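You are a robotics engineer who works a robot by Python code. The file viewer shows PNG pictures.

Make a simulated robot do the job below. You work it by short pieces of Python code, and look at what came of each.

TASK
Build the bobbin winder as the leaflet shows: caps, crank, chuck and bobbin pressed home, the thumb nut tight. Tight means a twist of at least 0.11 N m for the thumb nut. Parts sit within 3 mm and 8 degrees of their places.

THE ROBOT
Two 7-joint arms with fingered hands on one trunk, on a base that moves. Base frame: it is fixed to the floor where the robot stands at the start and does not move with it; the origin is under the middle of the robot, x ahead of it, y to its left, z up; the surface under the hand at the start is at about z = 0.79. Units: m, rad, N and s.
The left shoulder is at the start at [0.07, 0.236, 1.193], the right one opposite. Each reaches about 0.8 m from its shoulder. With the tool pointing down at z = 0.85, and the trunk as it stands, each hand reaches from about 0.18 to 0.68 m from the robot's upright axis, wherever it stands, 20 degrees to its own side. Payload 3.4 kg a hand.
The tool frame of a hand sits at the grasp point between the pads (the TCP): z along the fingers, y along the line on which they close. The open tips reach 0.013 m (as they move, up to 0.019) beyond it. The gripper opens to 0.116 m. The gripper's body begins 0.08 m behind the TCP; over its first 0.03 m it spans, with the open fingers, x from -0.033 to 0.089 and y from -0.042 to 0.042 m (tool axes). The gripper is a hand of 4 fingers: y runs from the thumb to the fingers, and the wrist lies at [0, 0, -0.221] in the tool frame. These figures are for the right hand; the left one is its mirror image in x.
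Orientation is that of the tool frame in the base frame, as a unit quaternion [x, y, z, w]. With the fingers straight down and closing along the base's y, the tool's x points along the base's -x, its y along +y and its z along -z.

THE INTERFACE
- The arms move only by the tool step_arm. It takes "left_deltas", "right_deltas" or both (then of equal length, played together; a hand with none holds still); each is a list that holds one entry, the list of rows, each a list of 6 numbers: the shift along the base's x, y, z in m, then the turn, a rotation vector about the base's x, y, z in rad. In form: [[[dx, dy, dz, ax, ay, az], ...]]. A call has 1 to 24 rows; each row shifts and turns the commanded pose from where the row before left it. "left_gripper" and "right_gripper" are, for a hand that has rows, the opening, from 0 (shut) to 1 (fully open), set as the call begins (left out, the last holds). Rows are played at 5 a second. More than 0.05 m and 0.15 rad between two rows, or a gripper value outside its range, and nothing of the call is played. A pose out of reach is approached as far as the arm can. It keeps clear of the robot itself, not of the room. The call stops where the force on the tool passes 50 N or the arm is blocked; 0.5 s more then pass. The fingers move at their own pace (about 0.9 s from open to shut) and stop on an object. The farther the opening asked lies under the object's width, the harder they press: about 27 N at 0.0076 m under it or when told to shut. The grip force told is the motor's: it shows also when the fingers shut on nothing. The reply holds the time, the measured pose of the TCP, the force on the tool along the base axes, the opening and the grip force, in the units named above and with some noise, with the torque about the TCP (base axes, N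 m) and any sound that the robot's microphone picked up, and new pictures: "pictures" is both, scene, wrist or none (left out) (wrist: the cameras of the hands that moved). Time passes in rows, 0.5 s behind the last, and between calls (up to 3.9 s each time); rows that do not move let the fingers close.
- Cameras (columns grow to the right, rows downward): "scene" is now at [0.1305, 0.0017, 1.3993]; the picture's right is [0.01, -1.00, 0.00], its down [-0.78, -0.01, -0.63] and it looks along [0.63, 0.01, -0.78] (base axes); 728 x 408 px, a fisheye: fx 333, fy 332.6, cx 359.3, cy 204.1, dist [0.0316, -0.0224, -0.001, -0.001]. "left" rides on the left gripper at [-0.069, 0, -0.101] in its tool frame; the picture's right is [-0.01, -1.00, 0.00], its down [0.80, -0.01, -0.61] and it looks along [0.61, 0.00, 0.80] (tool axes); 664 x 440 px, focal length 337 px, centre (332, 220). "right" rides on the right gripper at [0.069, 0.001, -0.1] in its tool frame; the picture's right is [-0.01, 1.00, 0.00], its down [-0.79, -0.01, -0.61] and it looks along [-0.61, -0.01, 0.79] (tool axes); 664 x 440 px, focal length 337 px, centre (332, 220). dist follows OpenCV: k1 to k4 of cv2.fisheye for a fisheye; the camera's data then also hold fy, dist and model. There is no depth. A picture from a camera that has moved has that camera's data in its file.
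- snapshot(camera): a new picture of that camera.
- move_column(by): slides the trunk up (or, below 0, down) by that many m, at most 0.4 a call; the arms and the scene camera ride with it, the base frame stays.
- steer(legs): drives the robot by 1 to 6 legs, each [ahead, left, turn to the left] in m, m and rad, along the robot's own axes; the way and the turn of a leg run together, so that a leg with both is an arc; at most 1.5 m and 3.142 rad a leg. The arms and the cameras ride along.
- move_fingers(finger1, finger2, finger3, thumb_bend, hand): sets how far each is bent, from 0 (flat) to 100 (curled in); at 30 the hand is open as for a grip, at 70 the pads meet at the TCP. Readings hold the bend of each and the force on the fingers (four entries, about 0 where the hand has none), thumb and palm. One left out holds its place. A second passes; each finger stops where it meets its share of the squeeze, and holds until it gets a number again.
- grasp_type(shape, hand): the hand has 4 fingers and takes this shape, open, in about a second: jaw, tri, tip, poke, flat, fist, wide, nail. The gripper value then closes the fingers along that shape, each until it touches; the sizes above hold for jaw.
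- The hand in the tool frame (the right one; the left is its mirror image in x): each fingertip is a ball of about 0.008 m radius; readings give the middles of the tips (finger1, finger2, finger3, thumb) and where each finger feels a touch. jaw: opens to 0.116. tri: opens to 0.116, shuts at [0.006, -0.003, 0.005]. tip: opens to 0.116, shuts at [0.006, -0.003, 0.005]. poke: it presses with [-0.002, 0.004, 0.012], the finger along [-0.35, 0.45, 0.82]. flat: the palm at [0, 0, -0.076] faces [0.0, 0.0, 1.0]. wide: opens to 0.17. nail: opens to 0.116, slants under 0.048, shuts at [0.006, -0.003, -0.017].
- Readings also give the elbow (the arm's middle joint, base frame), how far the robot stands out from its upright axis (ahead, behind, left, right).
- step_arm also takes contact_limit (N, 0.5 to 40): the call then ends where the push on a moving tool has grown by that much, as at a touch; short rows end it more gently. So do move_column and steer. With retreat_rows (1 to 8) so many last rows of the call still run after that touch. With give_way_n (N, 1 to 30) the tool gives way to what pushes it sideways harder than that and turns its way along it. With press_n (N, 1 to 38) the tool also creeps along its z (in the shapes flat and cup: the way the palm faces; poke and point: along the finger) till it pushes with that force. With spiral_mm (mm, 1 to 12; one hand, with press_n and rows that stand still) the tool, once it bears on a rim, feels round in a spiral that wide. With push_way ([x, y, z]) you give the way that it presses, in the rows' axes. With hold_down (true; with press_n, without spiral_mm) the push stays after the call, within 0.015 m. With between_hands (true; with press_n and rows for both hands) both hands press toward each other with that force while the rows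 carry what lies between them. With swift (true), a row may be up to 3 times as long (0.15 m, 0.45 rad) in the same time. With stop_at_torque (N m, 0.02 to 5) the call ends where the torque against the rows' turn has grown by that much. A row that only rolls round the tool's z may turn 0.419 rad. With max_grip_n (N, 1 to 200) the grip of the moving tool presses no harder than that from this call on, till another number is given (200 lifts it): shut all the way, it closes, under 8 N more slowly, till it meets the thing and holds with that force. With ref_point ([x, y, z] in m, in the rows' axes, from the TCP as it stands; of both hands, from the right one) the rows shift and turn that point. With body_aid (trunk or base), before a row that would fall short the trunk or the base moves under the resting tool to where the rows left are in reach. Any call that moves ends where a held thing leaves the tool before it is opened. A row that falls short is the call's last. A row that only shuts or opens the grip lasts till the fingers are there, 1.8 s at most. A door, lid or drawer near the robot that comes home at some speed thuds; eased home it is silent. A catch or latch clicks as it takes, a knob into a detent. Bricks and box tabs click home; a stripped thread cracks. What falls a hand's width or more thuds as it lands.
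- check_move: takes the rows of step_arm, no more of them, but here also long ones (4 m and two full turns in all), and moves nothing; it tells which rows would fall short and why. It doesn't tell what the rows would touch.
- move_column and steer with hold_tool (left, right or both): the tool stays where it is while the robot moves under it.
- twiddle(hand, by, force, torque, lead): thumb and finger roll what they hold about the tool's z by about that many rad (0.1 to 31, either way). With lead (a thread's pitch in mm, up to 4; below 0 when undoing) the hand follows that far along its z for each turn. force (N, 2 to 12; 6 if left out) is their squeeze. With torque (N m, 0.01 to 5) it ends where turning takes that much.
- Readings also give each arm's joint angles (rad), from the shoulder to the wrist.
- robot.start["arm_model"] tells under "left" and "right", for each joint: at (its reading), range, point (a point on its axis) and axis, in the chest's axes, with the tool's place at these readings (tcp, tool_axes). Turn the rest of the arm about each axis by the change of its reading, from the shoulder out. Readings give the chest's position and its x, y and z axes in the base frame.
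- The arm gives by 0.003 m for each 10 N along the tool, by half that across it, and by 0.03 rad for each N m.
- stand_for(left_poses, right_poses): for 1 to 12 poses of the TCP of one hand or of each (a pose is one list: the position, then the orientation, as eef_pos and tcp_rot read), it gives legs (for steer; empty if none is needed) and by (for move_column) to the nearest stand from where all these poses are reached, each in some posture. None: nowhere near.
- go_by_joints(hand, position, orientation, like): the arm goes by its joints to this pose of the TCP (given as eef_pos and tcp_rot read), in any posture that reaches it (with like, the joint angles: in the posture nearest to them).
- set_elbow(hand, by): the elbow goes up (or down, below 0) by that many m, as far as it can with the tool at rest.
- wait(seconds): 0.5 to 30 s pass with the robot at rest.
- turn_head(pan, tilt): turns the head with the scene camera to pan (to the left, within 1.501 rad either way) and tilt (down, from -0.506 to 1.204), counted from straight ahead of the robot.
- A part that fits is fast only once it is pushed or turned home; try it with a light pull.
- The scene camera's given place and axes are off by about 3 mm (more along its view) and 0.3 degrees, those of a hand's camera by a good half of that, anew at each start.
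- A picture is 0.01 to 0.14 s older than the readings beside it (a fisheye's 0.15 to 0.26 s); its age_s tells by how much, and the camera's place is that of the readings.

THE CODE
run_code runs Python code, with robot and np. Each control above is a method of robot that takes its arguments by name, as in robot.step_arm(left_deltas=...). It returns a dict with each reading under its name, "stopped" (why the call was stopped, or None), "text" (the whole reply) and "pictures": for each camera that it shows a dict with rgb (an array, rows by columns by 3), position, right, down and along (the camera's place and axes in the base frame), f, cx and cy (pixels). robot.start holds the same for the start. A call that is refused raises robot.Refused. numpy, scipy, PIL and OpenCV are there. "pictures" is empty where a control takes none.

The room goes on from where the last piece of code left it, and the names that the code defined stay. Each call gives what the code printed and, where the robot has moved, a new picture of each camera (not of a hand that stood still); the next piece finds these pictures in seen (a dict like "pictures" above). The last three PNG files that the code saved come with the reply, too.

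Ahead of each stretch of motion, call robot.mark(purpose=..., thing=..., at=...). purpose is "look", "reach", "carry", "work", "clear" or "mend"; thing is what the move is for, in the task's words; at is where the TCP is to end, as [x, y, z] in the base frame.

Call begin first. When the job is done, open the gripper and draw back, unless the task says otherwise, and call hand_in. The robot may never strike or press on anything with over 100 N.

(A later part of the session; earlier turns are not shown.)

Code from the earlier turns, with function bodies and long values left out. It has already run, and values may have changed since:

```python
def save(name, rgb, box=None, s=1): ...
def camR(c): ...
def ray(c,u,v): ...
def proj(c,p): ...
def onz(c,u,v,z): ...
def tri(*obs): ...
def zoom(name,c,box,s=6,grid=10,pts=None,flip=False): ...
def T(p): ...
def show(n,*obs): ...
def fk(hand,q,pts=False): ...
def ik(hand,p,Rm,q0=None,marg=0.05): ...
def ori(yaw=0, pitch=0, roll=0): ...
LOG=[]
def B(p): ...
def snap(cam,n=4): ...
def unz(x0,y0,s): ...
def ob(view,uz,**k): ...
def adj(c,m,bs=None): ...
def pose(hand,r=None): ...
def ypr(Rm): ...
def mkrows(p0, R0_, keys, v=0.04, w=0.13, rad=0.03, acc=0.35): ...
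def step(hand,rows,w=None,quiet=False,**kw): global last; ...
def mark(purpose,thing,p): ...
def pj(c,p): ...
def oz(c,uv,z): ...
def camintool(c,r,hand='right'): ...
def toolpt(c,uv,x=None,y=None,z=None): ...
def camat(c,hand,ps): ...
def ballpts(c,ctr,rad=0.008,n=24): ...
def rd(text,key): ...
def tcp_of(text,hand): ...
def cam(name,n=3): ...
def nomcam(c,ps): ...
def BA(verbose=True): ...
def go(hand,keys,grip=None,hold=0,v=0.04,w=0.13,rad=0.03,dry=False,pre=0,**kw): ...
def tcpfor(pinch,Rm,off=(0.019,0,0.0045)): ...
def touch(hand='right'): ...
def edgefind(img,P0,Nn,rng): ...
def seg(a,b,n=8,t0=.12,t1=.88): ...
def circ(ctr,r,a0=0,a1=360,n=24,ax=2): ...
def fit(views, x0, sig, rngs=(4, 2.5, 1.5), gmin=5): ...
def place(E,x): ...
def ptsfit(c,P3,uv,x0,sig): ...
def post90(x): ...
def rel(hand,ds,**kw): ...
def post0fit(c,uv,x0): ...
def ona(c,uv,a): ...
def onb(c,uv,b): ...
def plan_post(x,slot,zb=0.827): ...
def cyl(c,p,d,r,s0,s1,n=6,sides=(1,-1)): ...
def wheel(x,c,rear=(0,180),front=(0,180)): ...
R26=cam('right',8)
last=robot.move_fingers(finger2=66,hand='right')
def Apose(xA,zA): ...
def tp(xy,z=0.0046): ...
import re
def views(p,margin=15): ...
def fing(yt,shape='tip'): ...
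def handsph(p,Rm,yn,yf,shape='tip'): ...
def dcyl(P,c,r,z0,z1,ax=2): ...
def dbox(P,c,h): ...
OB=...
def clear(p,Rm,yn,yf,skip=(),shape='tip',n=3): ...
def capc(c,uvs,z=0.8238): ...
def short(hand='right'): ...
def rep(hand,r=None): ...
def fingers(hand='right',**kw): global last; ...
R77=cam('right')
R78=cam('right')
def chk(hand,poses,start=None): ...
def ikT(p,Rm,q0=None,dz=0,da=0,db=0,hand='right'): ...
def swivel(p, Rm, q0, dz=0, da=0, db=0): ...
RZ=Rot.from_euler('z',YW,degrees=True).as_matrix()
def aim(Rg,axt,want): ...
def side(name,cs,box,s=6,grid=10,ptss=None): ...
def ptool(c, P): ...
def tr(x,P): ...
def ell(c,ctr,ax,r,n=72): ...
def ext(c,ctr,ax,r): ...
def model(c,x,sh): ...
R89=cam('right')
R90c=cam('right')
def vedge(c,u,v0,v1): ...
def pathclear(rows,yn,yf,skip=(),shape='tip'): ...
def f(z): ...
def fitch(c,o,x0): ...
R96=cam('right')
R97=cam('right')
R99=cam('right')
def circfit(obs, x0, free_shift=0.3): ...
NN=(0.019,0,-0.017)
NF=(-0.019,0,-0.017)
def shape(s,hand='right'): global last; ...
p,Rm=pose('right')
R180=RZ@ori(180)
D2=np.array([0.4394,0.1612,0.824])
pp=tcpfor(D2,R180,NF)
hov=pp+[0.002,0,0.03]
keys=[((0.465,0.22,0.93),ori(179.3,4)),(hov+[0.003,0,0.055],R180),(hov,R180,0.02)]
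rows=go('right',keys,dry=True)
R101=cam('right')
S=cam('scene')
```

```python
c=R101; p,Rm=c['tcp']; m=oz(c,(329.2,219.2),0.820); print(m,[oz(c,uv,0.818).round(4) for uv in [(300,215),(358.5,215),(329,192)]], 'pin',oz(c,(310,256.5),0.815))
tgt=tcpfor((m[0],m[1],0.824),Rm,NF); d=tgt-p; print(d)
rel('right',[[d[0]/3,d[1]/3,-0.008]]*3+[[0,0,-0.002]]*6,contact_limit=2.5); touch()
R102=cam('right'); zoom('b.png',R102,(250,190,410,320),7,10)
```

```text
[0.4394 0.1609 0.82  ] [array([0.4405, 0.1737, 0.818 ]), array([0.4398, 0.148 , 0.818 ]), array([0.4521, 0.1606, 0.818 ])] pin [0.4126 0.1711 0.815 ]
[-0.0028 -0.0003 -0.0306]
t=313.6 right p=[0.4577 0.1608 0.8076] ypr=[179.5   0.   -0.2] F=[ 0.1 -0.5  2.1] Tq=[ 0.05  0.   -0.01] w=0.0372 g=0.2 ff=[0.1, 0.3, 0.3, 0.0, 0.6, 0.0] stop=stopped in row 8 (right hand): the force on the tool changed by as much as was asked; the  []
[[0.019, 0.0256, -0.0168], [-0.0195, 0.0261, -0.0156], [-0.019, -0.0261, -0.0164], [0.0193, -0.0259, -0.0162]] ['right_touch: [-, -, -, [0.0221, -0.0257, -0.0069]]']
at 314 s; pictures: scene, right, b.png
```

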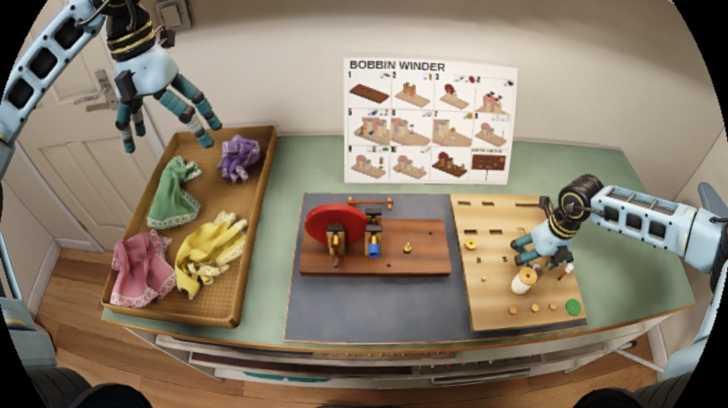

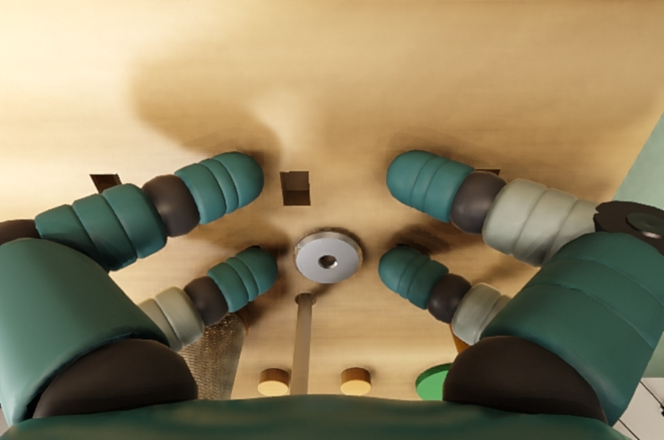

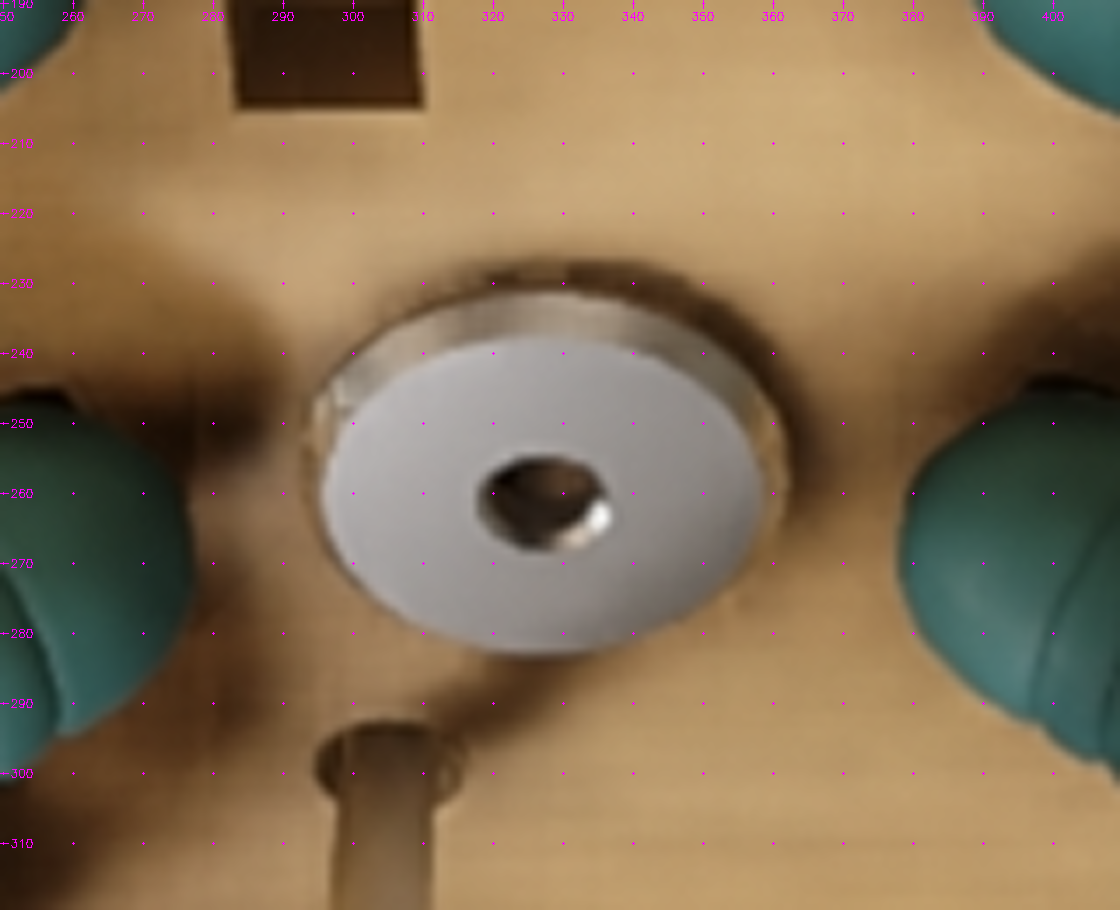

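```python
c=R102; print(toolpt(c,(327.2,261.3),z=0.8076-0.820))
step('right',np.zeros((10,6)),0.0,max_grip_n=5,press_n=3); touch()
R103=cam('right'); zoom('b.png',R103,(250,190,410,320),7,10)
```

```text
[-0.018  -0.0003 -0.0124]
t=316.0 right p=[0.457  0.161  0.8052] ypr=[179.5  -0.1  -0.2] F=[ 0.2 -0.9  3.7] Tq=[-0.    0.05  0.  ] w=0.0037 g=4.8 ff=[0.1, 5.7, 5.3, 0.1, 0.0, 0.0] stop=stopped in row 3 (right hand): the held thing left the tool; the commanded pose is now the []
[[0.0193, 0.0051, -0.0184], [-0.0184, 0.0146, -0.0178], [-0.0195, -0.0153, -0.018], [0.0192, -0.0066, -0.0179]] ['right_touch: [-, [-0.0184, 0.012, -0.0117], [-0.0196, -0.0111, -0.0111], -]']
at 316 s; pictures: scene, right, b.png
```

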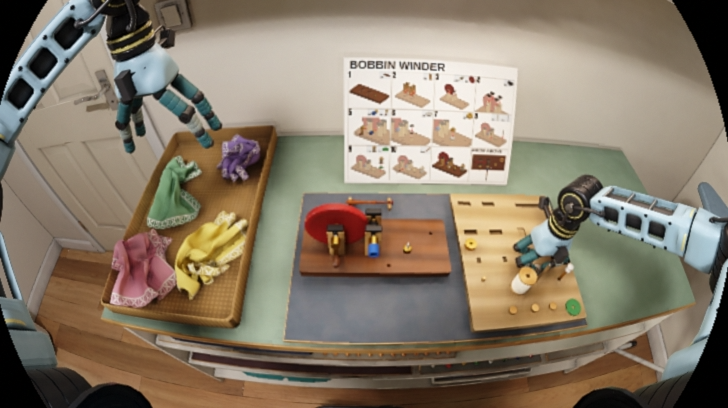

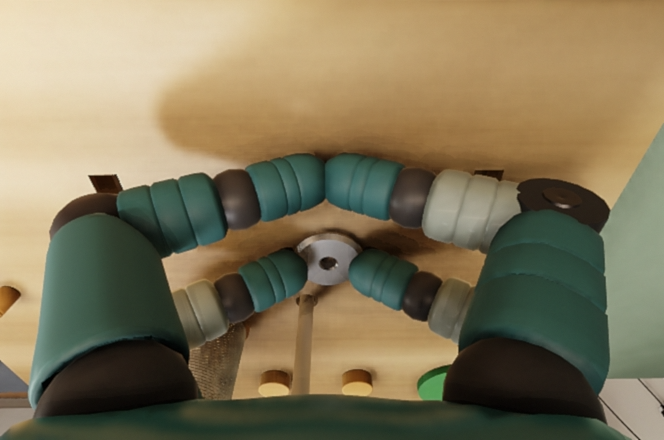

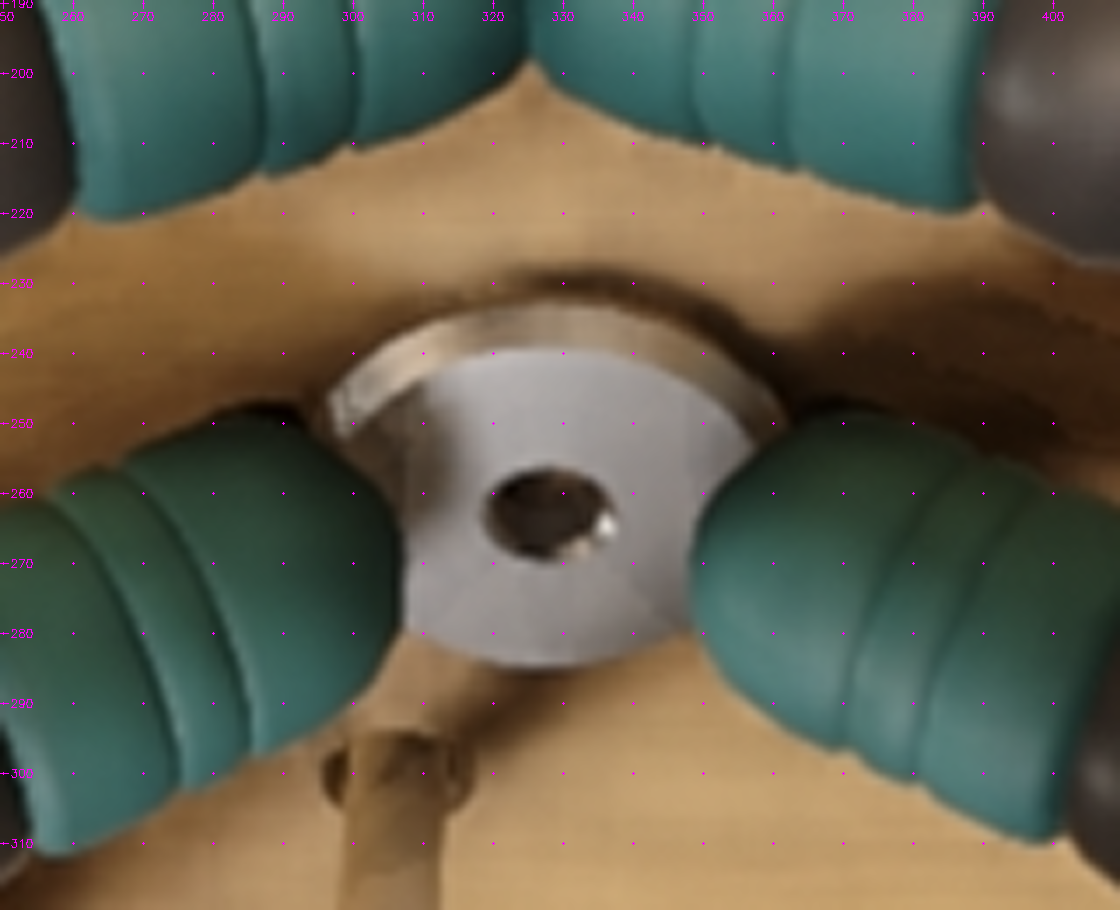

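```python
mark('carry','disc',(0.495,0.424,0.826))
rel('right',[[0,0,0.002],[0,0,0.003],[0,0,0.005],[0,0,0.008]]); touch()
R104=cam('right'); zoom('b.png',R104,(250,190,410,320),7,10)
```

```text
t=317.4 right p=[0.4585 0.1608 0.8257] ypr=[179.5   0.   -0.2] F=[-0.2  0.5 -0.6] Tq=[-0.03 -0.   -0.01] w=0.0034 g=4.9 ff=[0.1, 6.1, 5.5, 0.0, 0.0, 0.0] stop= []
[[0.0193, 0.0051, -0.0184], [-0.0184, 0.0146, -0.0178], [-0.0195, -0.0153, -0.018], [0.0192, -0.0066, -0.0179]] ['right_touch: [-, [-0.0164, 0.0117, -0.0097], [-0.0213, -0.0114, -0.0114], -]']
at 317 s; pictures: scene, right, b.png
```

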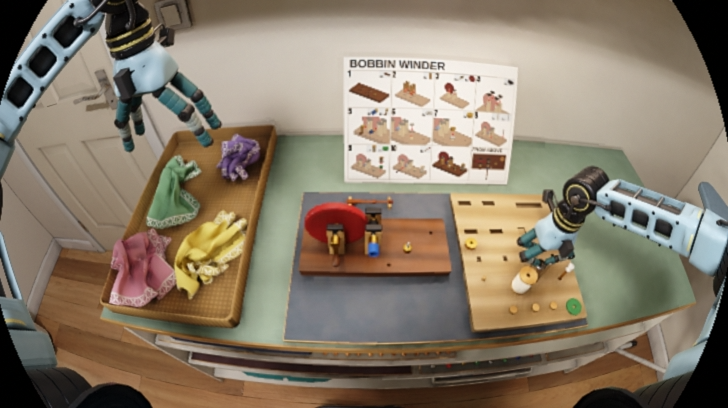

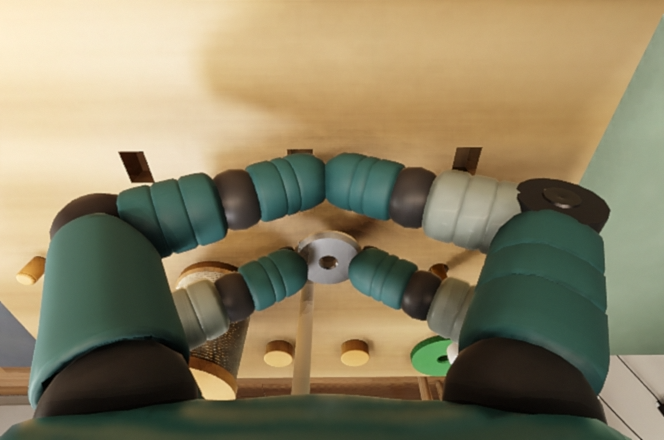

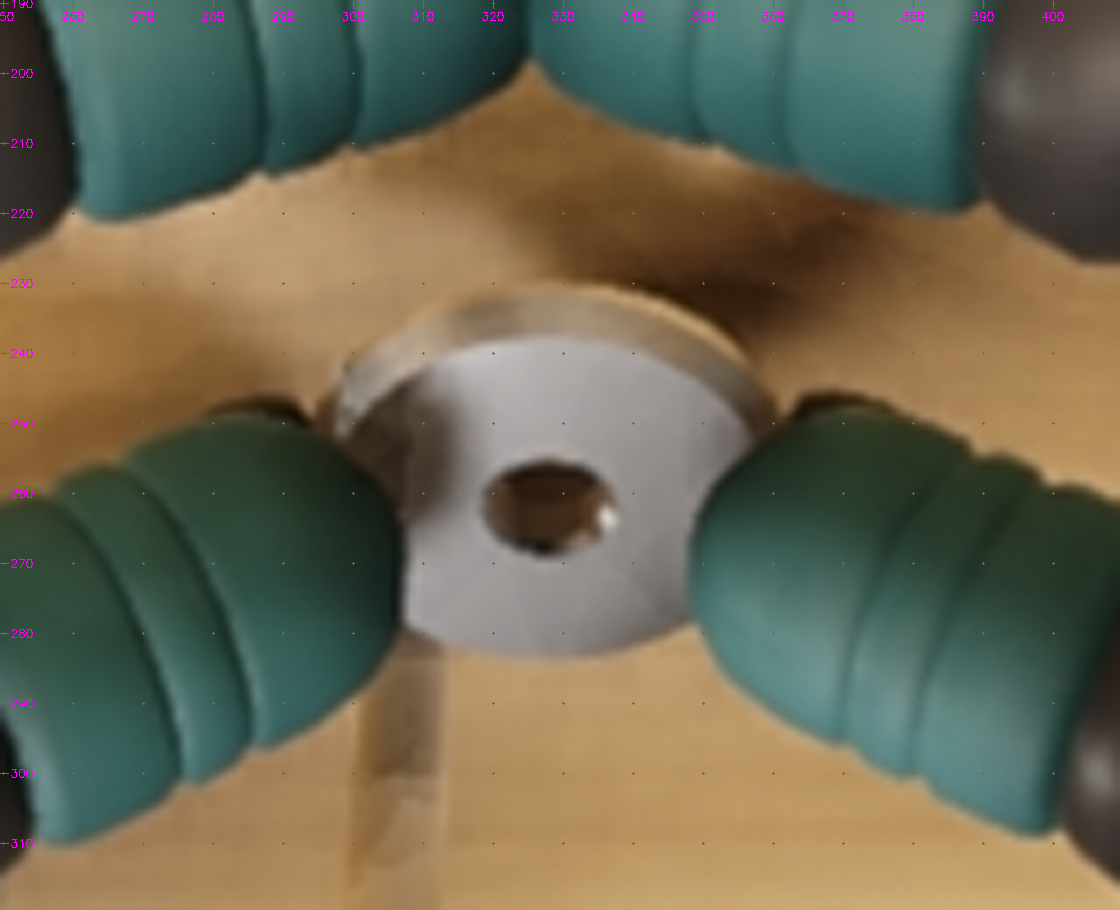

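```python
OB.pop('disc2')
R105=ori(105); STUD=np.array([0.4903,0.442,0.848]); DT=np.array([-0.018,0,-0.0115])
hov=STUD+[0,0,0.017]-R105@DT; print(hov)
p,Rm=pose('right')
keys=[(p+[0.006,0,0.04],None,0.02),((0.485,0.25,0.895),ori(150)),(hov+[0,-0.01,0.03],R105),(hov,R105,0.015)]
rows=go('right',keys,dry=True); pathclear(rows,0.005,0.015,shape='nail')
go('right',keys,hold=1); touch()
R105c=cam('right'); zoom('b.png',R105c,(270,180,390,300),9,10)
```

```text
[0.495  0.4246 0.8535]
16 every row is in reach
right fingertips at the last pose, as now bent (base frame): [[0.612, 0.18, 0.87], [0.608, 0.219, 0.87], [0.638, 0.215, 0.87], [0.624, 0.179, 0.87]]
[(8.2, 'spool', 'far-', 0), (15.0, 'guide', 'far+', 1), (17.8, 'stud', 'far-', 15), (22.0, 'pin', 'far-', 1), (37.7, 's3', 'far-', 13)]
t=321.9 right p=[0.494  0.4239 0.8532] ypr=[105.1  -0.1  -0.1] F=[ 0.9 -0.1  0.2] Tq=[-0.01 -0.01 -0.03] w=0.0034 g=5.0 ff=[0.1, 6.3, 5.9, 0.1, 0.1, 0.1] stop= []
[[0.0193, 0.0051, -0.0184], [-0.0184, 0.0146, -0.0178], [-0.0195, -0.0153, -0.018], [0.0192, -0.0066, -0.0179]] ['right_touch: [-, [-0.0164, 0.0115, -0.0099], [-0.0212, -0.0114, -0.0095], -]']
at 322 s; pictures: scene, right, b.png
```

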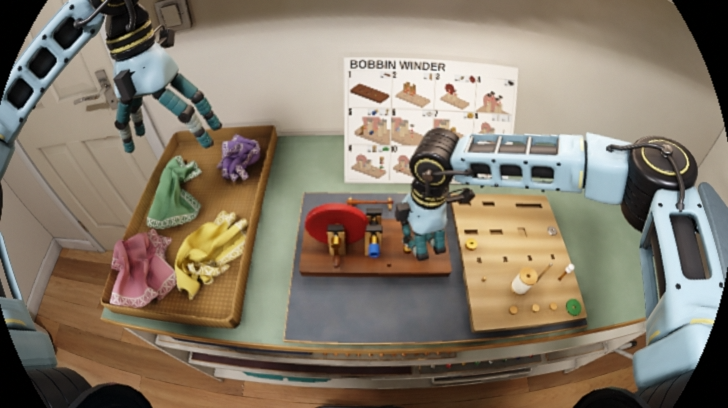

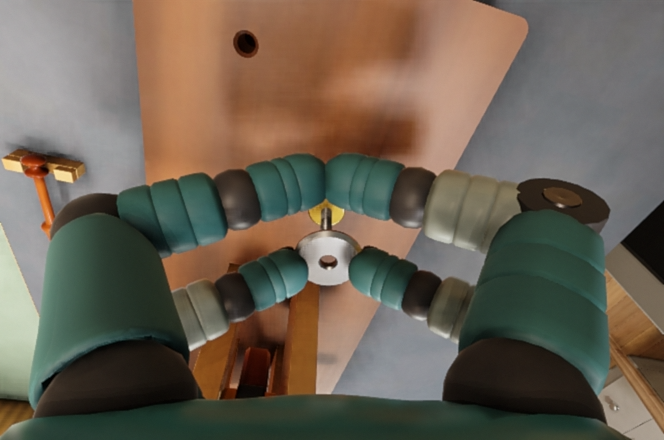

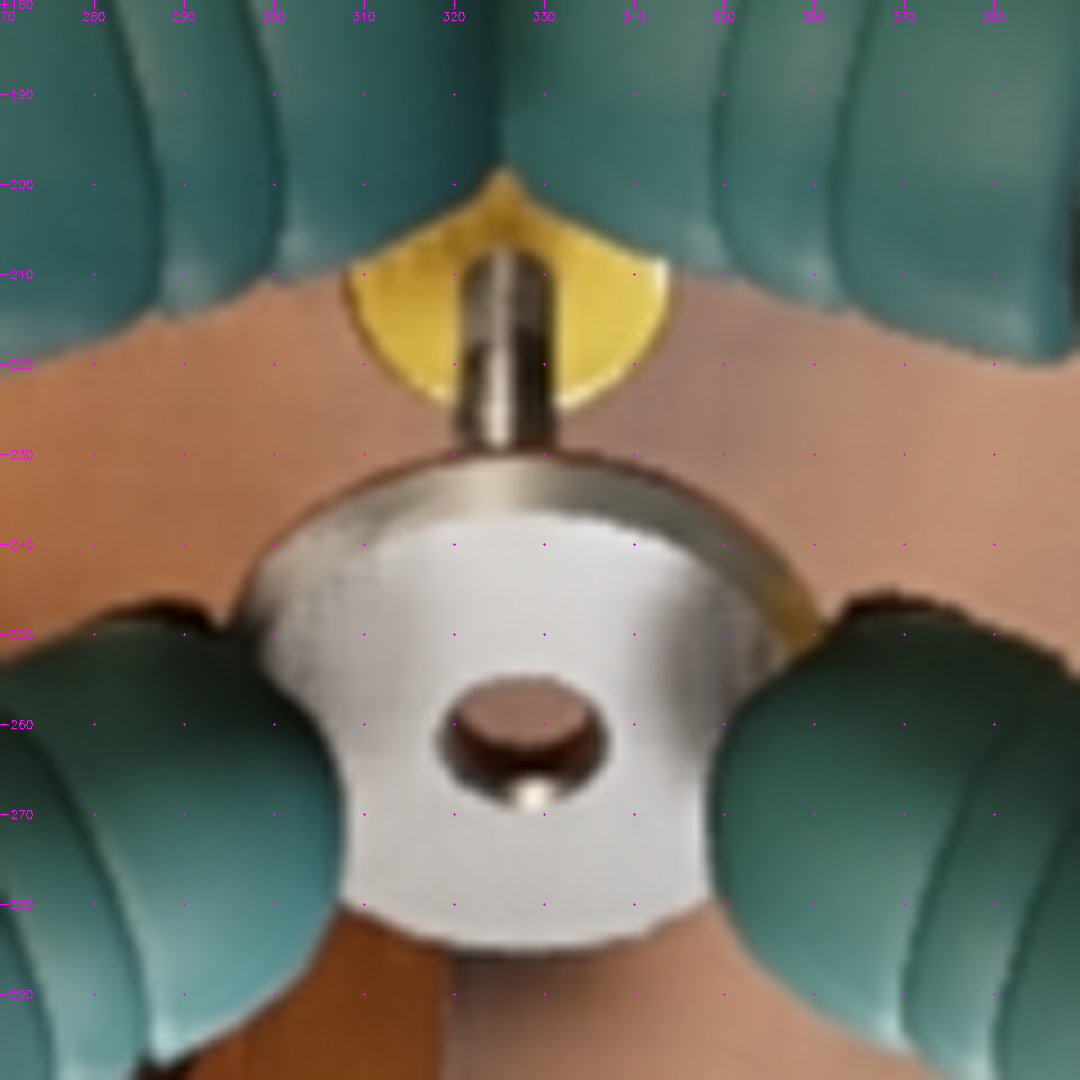

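```python
q,e=tri((R89,632.7,88),(R90c,636.7,137.3),(R96,469.5,82),(R97,478.8,127.5),(R99,477,125.5),(R77,104,152),(R78,83.5,171)); print('stud top',T(q),e)
q,e=tri((R89,604.2,106),(R90c,607.8,151),(R105c,325.9,210.5),(R97,466.5,146.5)); print('collar',T(q),e)
c=R105c; p,Rm=c['tcp']
col=oz(c,(325.9,210.3),0.8327); print('collar',col,Rm.T@(col-p), oz(c,(307.7,209.5),0.8327),oz(c,(344,209.5),0.8327),oz(c,(326,225.3),0.8327),'stud base near',oz(c,(326,207.2),0.8327))
print(pj(c,np.r_[col[:2],0.848]))
for z in (-0.0125,-0.0115): print('hole',toolpt(c,(327.6,261.8),z=z),toolpt(c,(318.2,261.8),z=z),toolpt(c,(337,261.8),z=z))
side('a.png',[R96],(430,65,490,135),12)
```

```text
stud top [0.4917 0.4411 0.8473] [[-2.6, 0.8], [2.9, 0.3], [-0.7, 0.2], [-0.7, 0.1], [1.9, -0.7], [0.4, 0.5], [0.4, -0.2]]
collar [0.4907 0.4425 0.833 ] [[-1.2, 0.4], [3.5, 0.3], [-1.0, -0.4], [-1.7, 0.4]]
collar [0.4902 0.4427 0.8327] [-0.0191 -0.0012  0.0205] [0.498  0.4442 0.8327] [0.4827 0.4403 0.8327] [0.4882 0.4508 0.8327] stud base near [0.4906 0.4411 0.8327]
[325.459  232.5033]
hole [-0.0181 -0.0002 -0.0125] [-0.0181 -0.0036 -0.0125] [-0.0182  0.0032 -0.0125]
hole [-0.0191 -0.0002 -0.0115] [-0.0191 -0.0036 -0.0115] [-0.0192  0.0032 -0.0115]
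at 322 s; pictures: a.png
```

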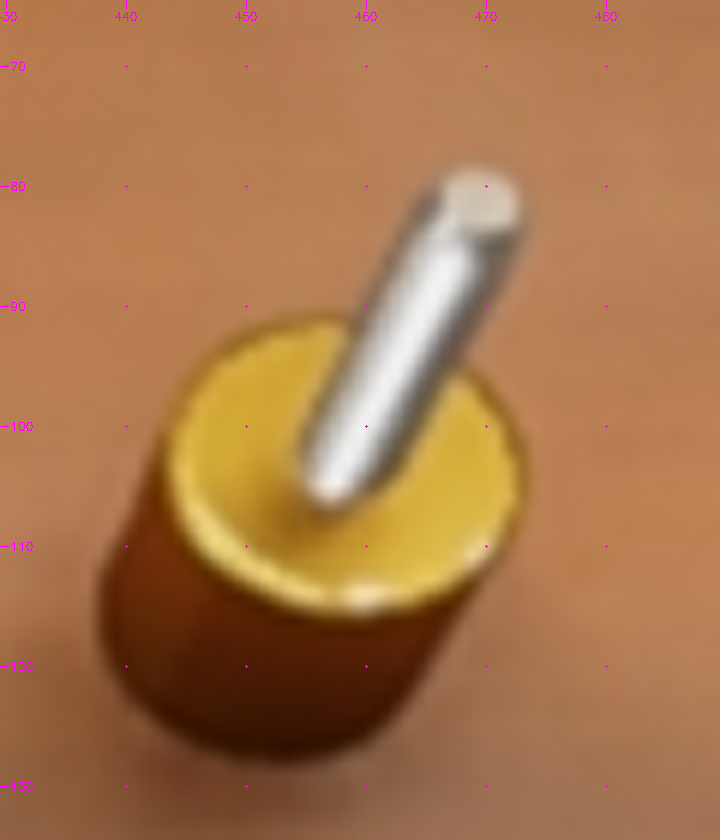

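```python
cc=oz(R96,(458.2,103.3),0.8327); print('stud top z',ona(R96,(469.5,82),cc[0]),onb(R96,(469.5,82),cc[1]))
d=Rm@np.array([-0.0006,-0.001,0]); print(d)
rel('right',[[d[0]/2,d[1]/2,-0.002]]*2+[[0,0,-0.003]]*9,contact_limit=2); touch()
R106=cam('right'); zoom('b.png',R106,(270,200,390,320),9,10)
```

```text
stud top z [0.4906 0.4415 0.8487] [0.4904 0.4416 0.8489]
[ 0.0008  0.0008 -0.    ]
t=323.6 right p=[0.4947 0.4253 0.8404] ypr=[105.1  -0.1  -0.1] F=[-0.6  0.6  0.4] Tq=[0.02 0.03 0.  ] w=0.0034 g=5.2 ff=[0.0, 6.6, 6.1, 0.0, 0.0, 0.0] stop=stopped in row 6 (right hand): the force on the tool changed by as much as was asked; the  []
[[0.0193, 0.0051, -0.0184], [-0.0184, 0.0146, -0.0178], [-0.0192, -0.0143, -0.0184], [0.0192, -0.0066, -0.0179]] ['right_touch: [-, [-0.0173, 0.0117, -0.0111], [-0.0216, -0.0114, -0.01], -]']
at 324 s; pictures: scene, right, b.png
```

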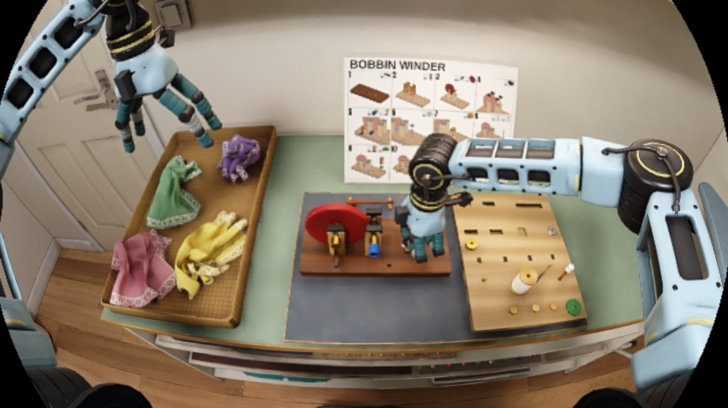

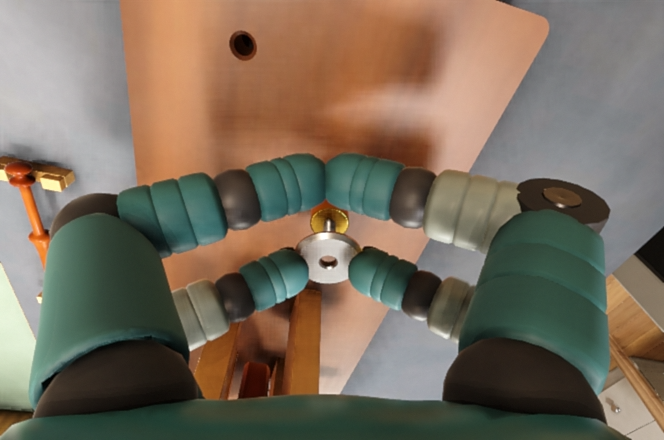

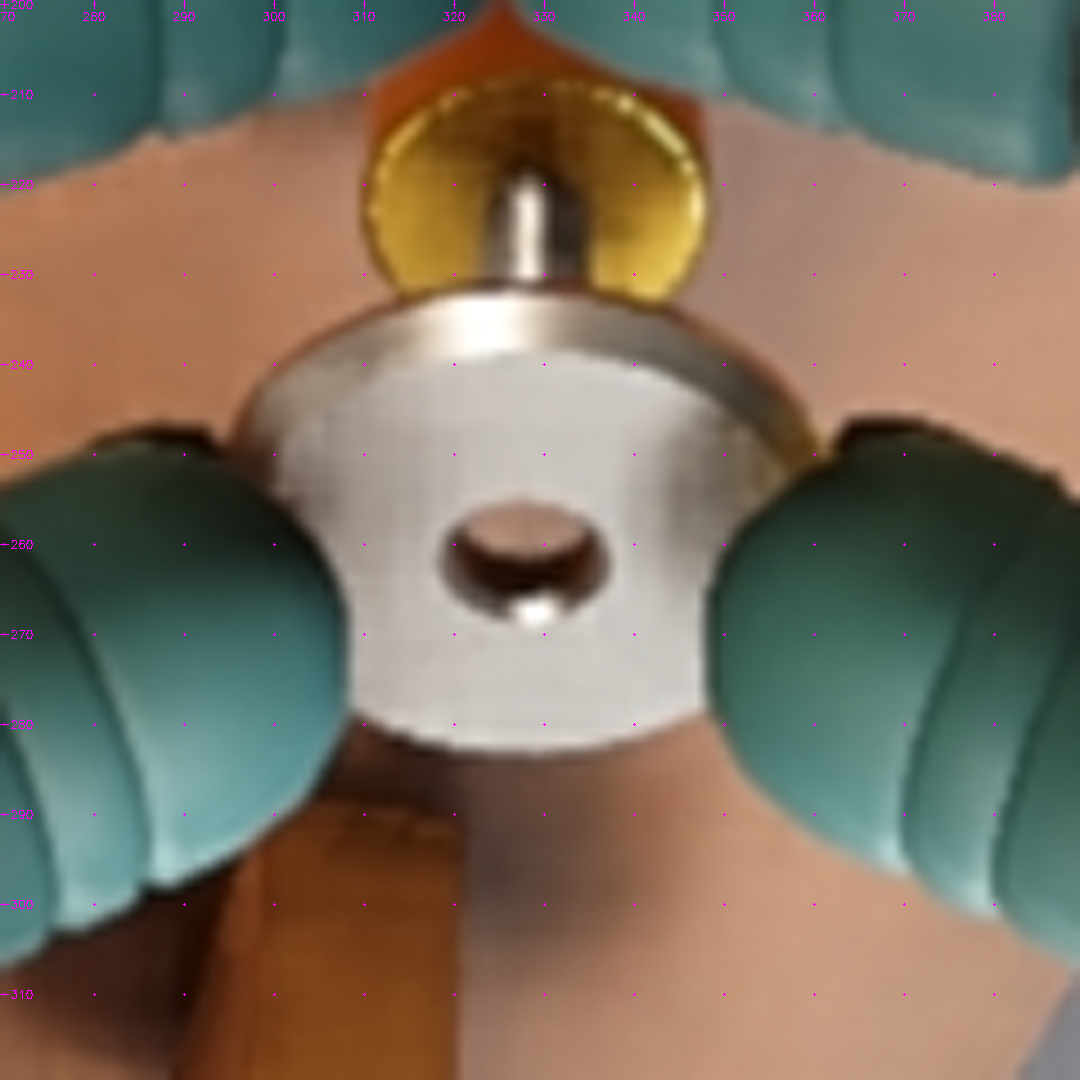

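```python
c=R106; p,Rm=c['tcp']
for z in (0.8327,0.8337):
    col=oz(c,(329,223.3),z); print('collar',col,Rm.T@(col-p),np.linalg.norm(oz(c,(309.7,223.3),z)-oz(c,(348.3,223.3),z)))
for z in (-0.013,-0.012,-0.011): print('hole',toolpt(c,(327.8,262),z=z),'top dia',toolpt(c,(327.8,238.4),z=z)[0]-toolpt(c,(327.8,283.3),z=z)[0])
print('on tray top dia',oz(R102,(327,237.7),0.82)[0]-oz(R102,(327,283.3),0.82)[0],oz(R102,(295.3,260.5),0.82)[1]-oz(R102,(358.5,260),0.82)[1])
q,e=tri((R105c,325.9,210.3),(R106,329,223.3),(R96,458.2,103.3),(R89,604.2,106)); print(T(q),e)
print('bh',oz(c,(243,44.5),0.821),oz(R105c,(246,43),0.821))
```

```text
collar [0.4902 0.4411 0.8327] [-0.0164  0.0002  0.0077] 0.015542172873519838
collar [0.4904 0.4403 0.8337] [-0.0156  0.0002  0.0067] 0.015397224344400585
hole [-0.0177 -0.0001 -0.013 ] top dia 0.022190907162843457
hole [-0.0187 -0.0001 -0.012 ] top dia 0.022447682628828694
hole [-0.0197 -0.0002 -0.011 ] top dia 0.02270445809481393
on tray top dia 0.022625258008719673 0.02257467114154671
[0.4905 0.4418 0.833 ] [[-0.0, -1.4], [-1.0, 1.7], [-0.1, -0.1], [0.3, 0.8]]
bh [0.532  0.3869 0.821 ] [0.5327 0.3877 0.821 ]
at 324 s; pictures: none, as the robot has not moved
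```

```python
d=Rm@np.array([0.0029,0.0003,0])
rel('right',[[d[0]/2,d[1]/2,0.0005],[d[0]/2,d[1]/2,0],[0,0,0]]); touch()
R107=cam('right'); zoom('b.png',R107,(270,200,390,320),9,10)
```

```text
t=324.4 right p=[0.4959 0.4219 0.8422] ypr=[105.1  -0.1  -0.1] F=[-0.  -0.4  0.2] Tq=[-0.03  0.02 -0.02] w=0.0034 g=5.1 ff=[0.0, 6.9, 5.7, 0.0, 0.0, 0.0] stop= []
[[0.0193, 0.0051, -0.0184], [-0.0184, 0.0146, -0.0178], [-0.019, -0.0147, -0.0176], [0.0192, -0.0066, -0.0179]] ['right_touch: [-, [-0.0164, 0.0124, -0.0099], [-0.0213, -0.0115, -0.0096], -]']
at 324 s; pictures: scene, b.png
```

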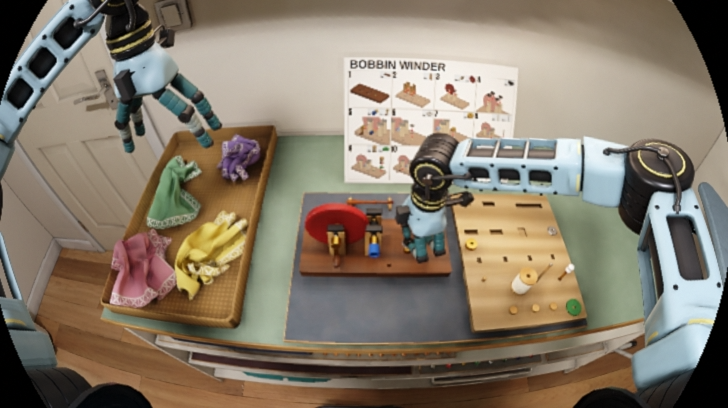

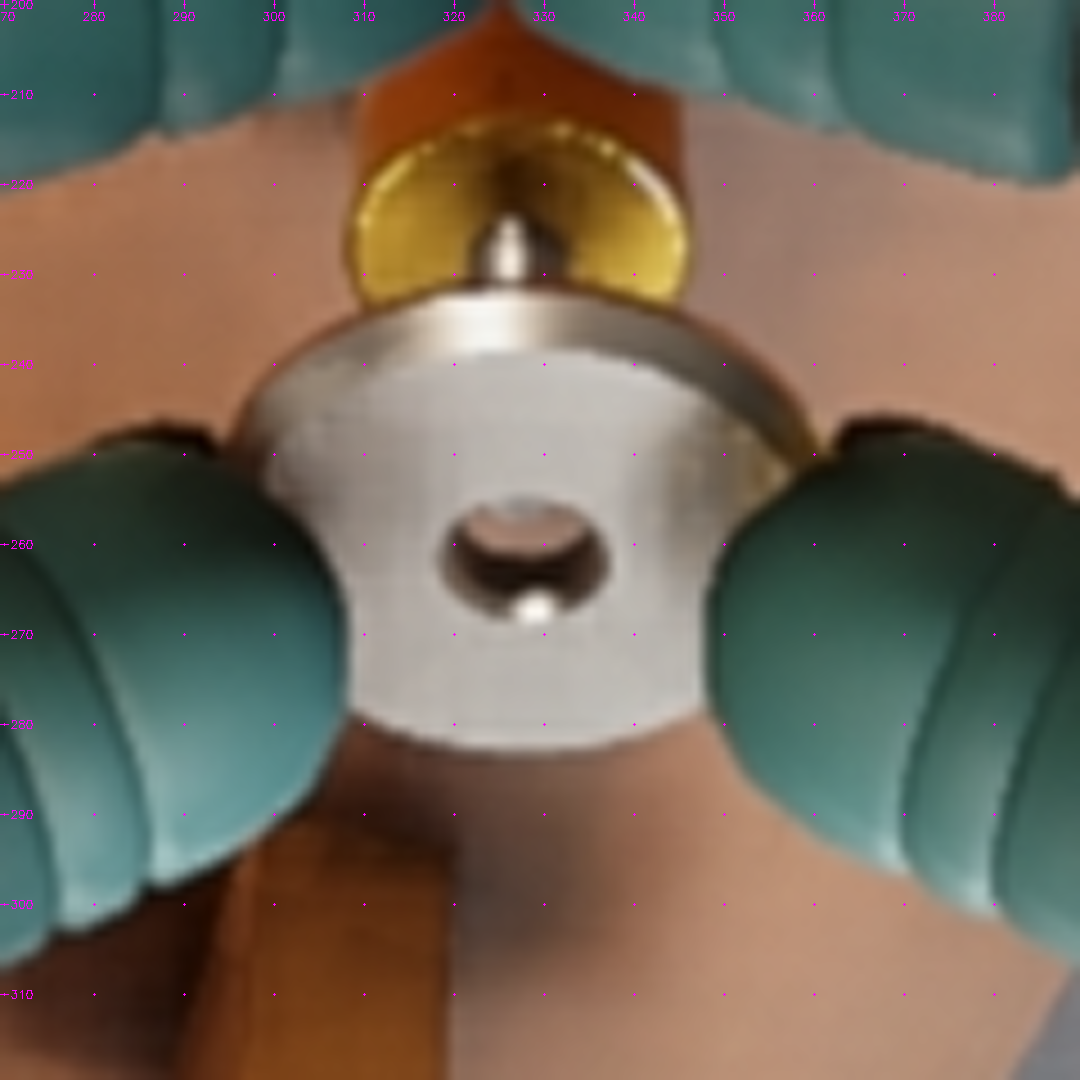

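```python
c=R107; p,Rm=c['tcp']; print(Rm.T@(oz(c,(327.3,227.5),0.833)-p))
rel('right',[[0,0,-0.002]]*3+[[0,0,-0.003]]*5,contact_limit=2.2); touch()
R108=cam('right'); zoom('b.png',R108,(270,200,390,320),9,10)
```

```text
[-0.0197 -0.0005  0.0092]
t=326.6 right p=[0.4939 0.4215 0.8263] ypr=[105.1  -0.1  -0.1] F=[-0.1  0.3  0.1] Tq=[-0.04 -0.03  0.02] w=0.0034 g=5.4 ff=[0.1, 6.9, 6.8, 0.0, 0.1, 0.1] stop=stopped in row 8 (right hand): the force on the tool changed by as much as was asked; the  []
[[0.0193, 0.0051, -0.0184], [-0.0184, 0.0146, -0.0178], [-0.0188, -0.0143, -0.018], [0.0192, -0.0066, -0.0179]] ['right_touch: [-, [-0.0172, 0.0118, -0.0114], [-0.021, -0.0112, -0.011], -]']
at 327 s; pictures: scene, right, b.png
```

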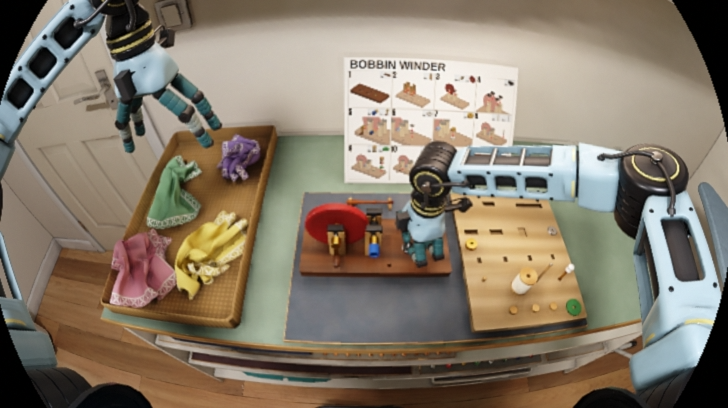

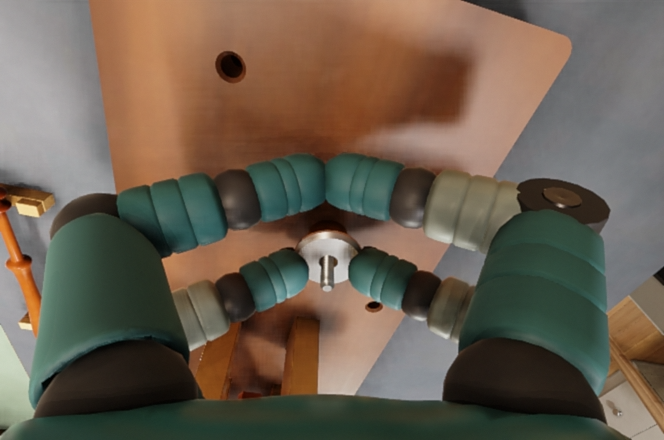

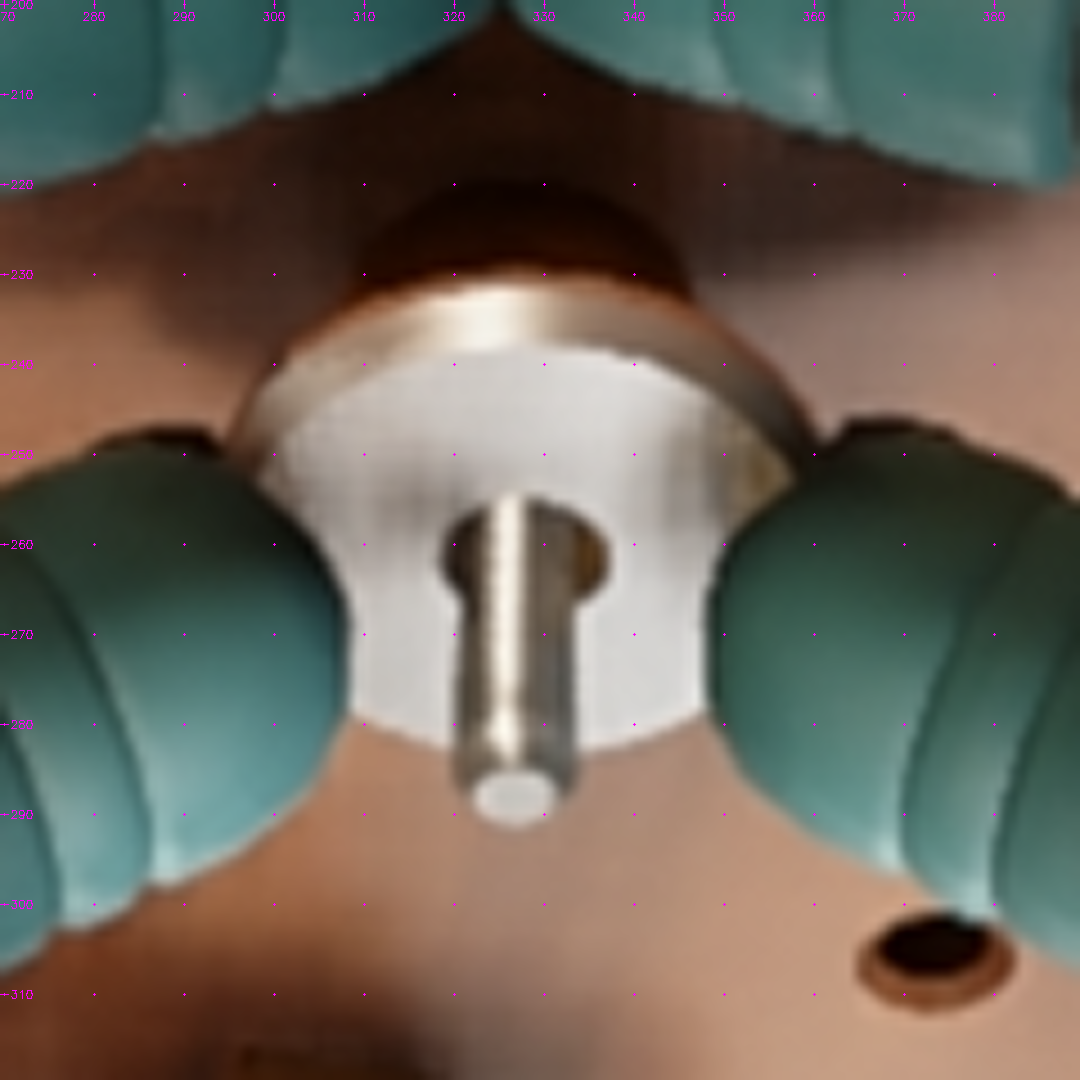

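```python
p,Rm=pose('right')
mark('clear','disc',p+[0,0,0.04])
step('right',np.zeros((2,6)),0.037)
D1=np.array([0.5355,0.088,0.824]); pp=tcpfor(D1,R105,NF); hov=pp+[0,0,0.028]
p,Rm=pose('right')
keys=[(p+[0,-0.002,0.045],None,0.025),((0.53,0.12,0.875),R105),(hov+[0,0.001,0.02],R105),(hov,R105,0.015)]
rows=go('right',keys,dry=True); pathclear(rows,0.026,0.026,shape='nail')
mark('reach','disc',pp)
go('right',keys,hold=1)
R109=cam('right'); zoom('b.png',R109,(270,170,390,290),8,10)
```

```text
t=327.7 right p=[0.4937 0.4219 0.8258] ypr=[105.1  -0.1  -0.1] F=[0.4 0.1 0.1] Tq=[-0.01 -0.   -0.01] w=0.0362 g=0.0 ff=[0.1, 0.0, 0.1, 0.0, 0.1, 0.1] stop= []
14 every row is in reach
right fingertips at the last pose, as now bent (base frame): [[0.499, -0.162, 0.852], [0.503, -0.124, 0.851], [0.554, -0.131, 0.852], [0.548, -0.169, 0.852]]
[(12.6, 'collar', 'far-', 0), (13.4, 'stud', 'far-', 0), (26.8, 'disc1', 'far+', 13), (37.7, 'pin', 'far+', 8), (47.7, 'spool', 'near+', 6)]
t=331.7 right p=[0.541  0.0707 0.8339] ypr=[105.1  -0.1  -0.1] F=[-0.6 -0.1  0.8] Tq=[-0.02  0.    0.02] w=0.0363 g=0.0 ff=[0.1, 0.0, 0.0, 0.1, 0.1, 0.0] stop= []
at 332 s; pictures: scene, right, b.png
```

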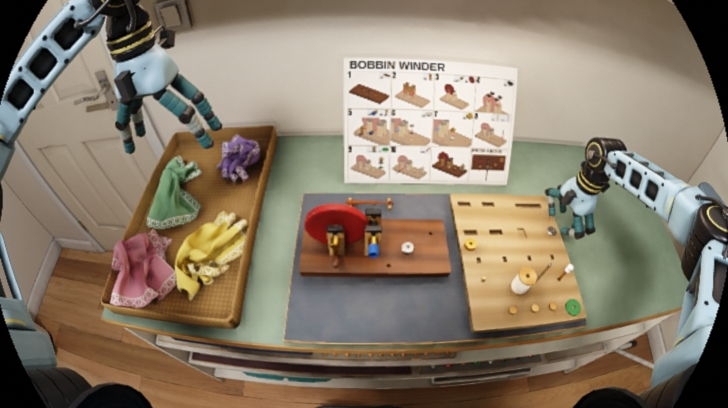

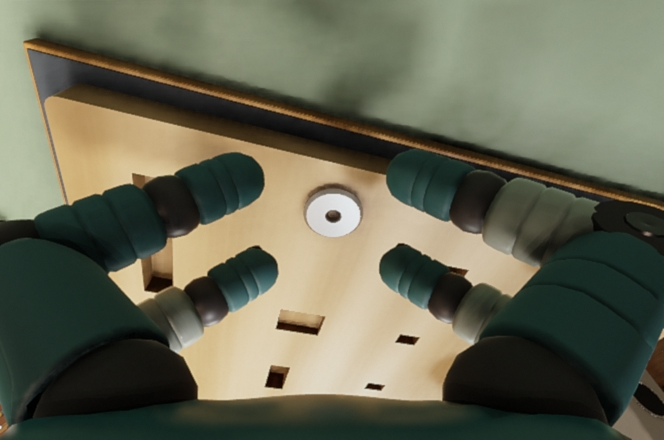

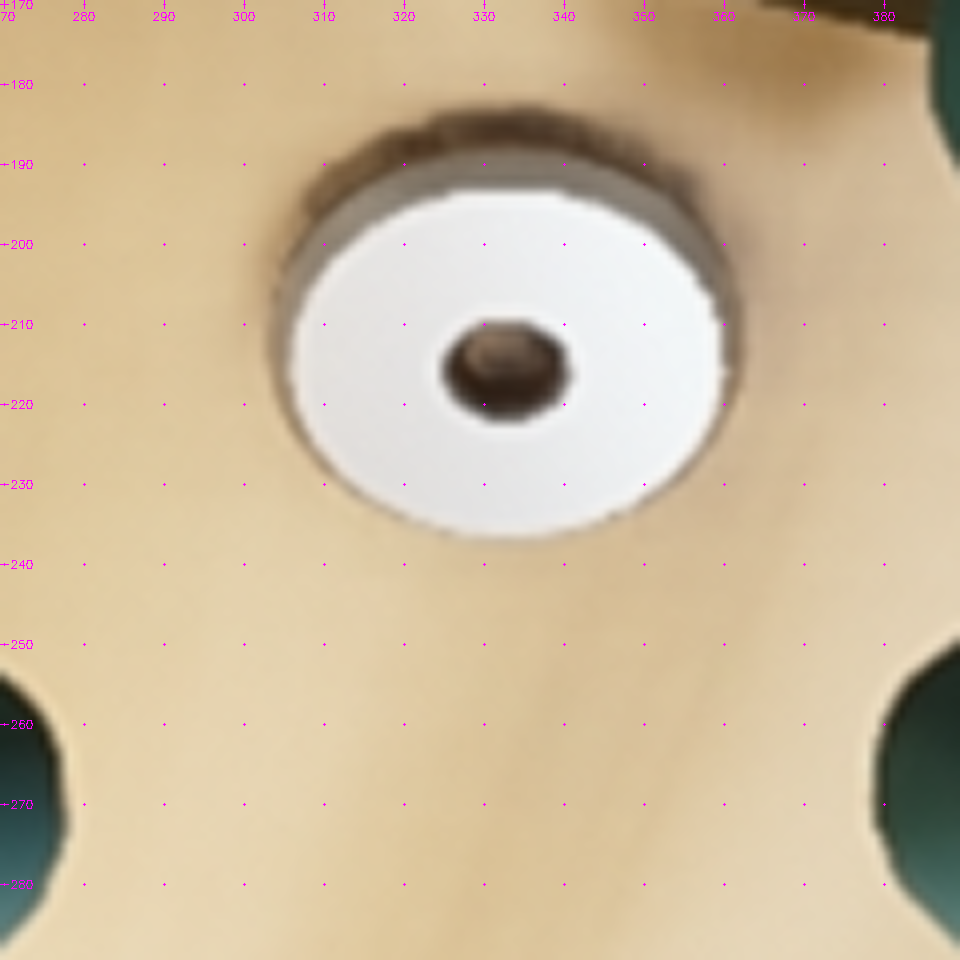

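```python
c=R109; p,Rm=c['tcp']; m=oz(c,(332.7,215.8),0.820); print(m)
tgt=tcpfor((m[0],m[1],0.824),Rm,NF); d=tgt-p; print(d)
rel('right',[[d[0]/3,d[1]/3,-0.007]]*3+[[0,0,-0.002]]*6,contact_limit=2.5); touch()
R110=cam('right'); zoom('b.png',R110,(250,190,410,320),7,10)
```

```text
[0.5348 0.0869 0.82  ]
[-0.0012 -0.0022 -0.0269]
t=334.1 right p=[0.5407 0.0688 0.8072] ypr=[105.1  -0.1  -0.1] F=[-0.4  0.4 -0.3] Tq=[-0.01  0.03 -0.01] w=0.0359 g=0.1 ff=[0.1, 0.3, 0.0, 0.0, 0.1, 0.0] stop=stopped in row 8 (right hand): the force on the tool changed by as much as was asked; the  []
[[0.0192, 0.0246, -0.0175], [-0.0186, 0.0257, -0.0172], [-0.0192, -0.025, -0.0171], [0.0192, -0.0251, -0.017]] ['right_touch: [-, [-0.0176, 0.025, -0.0069], -, -]']
at 334 s; pictures: scene, right, b.png
```

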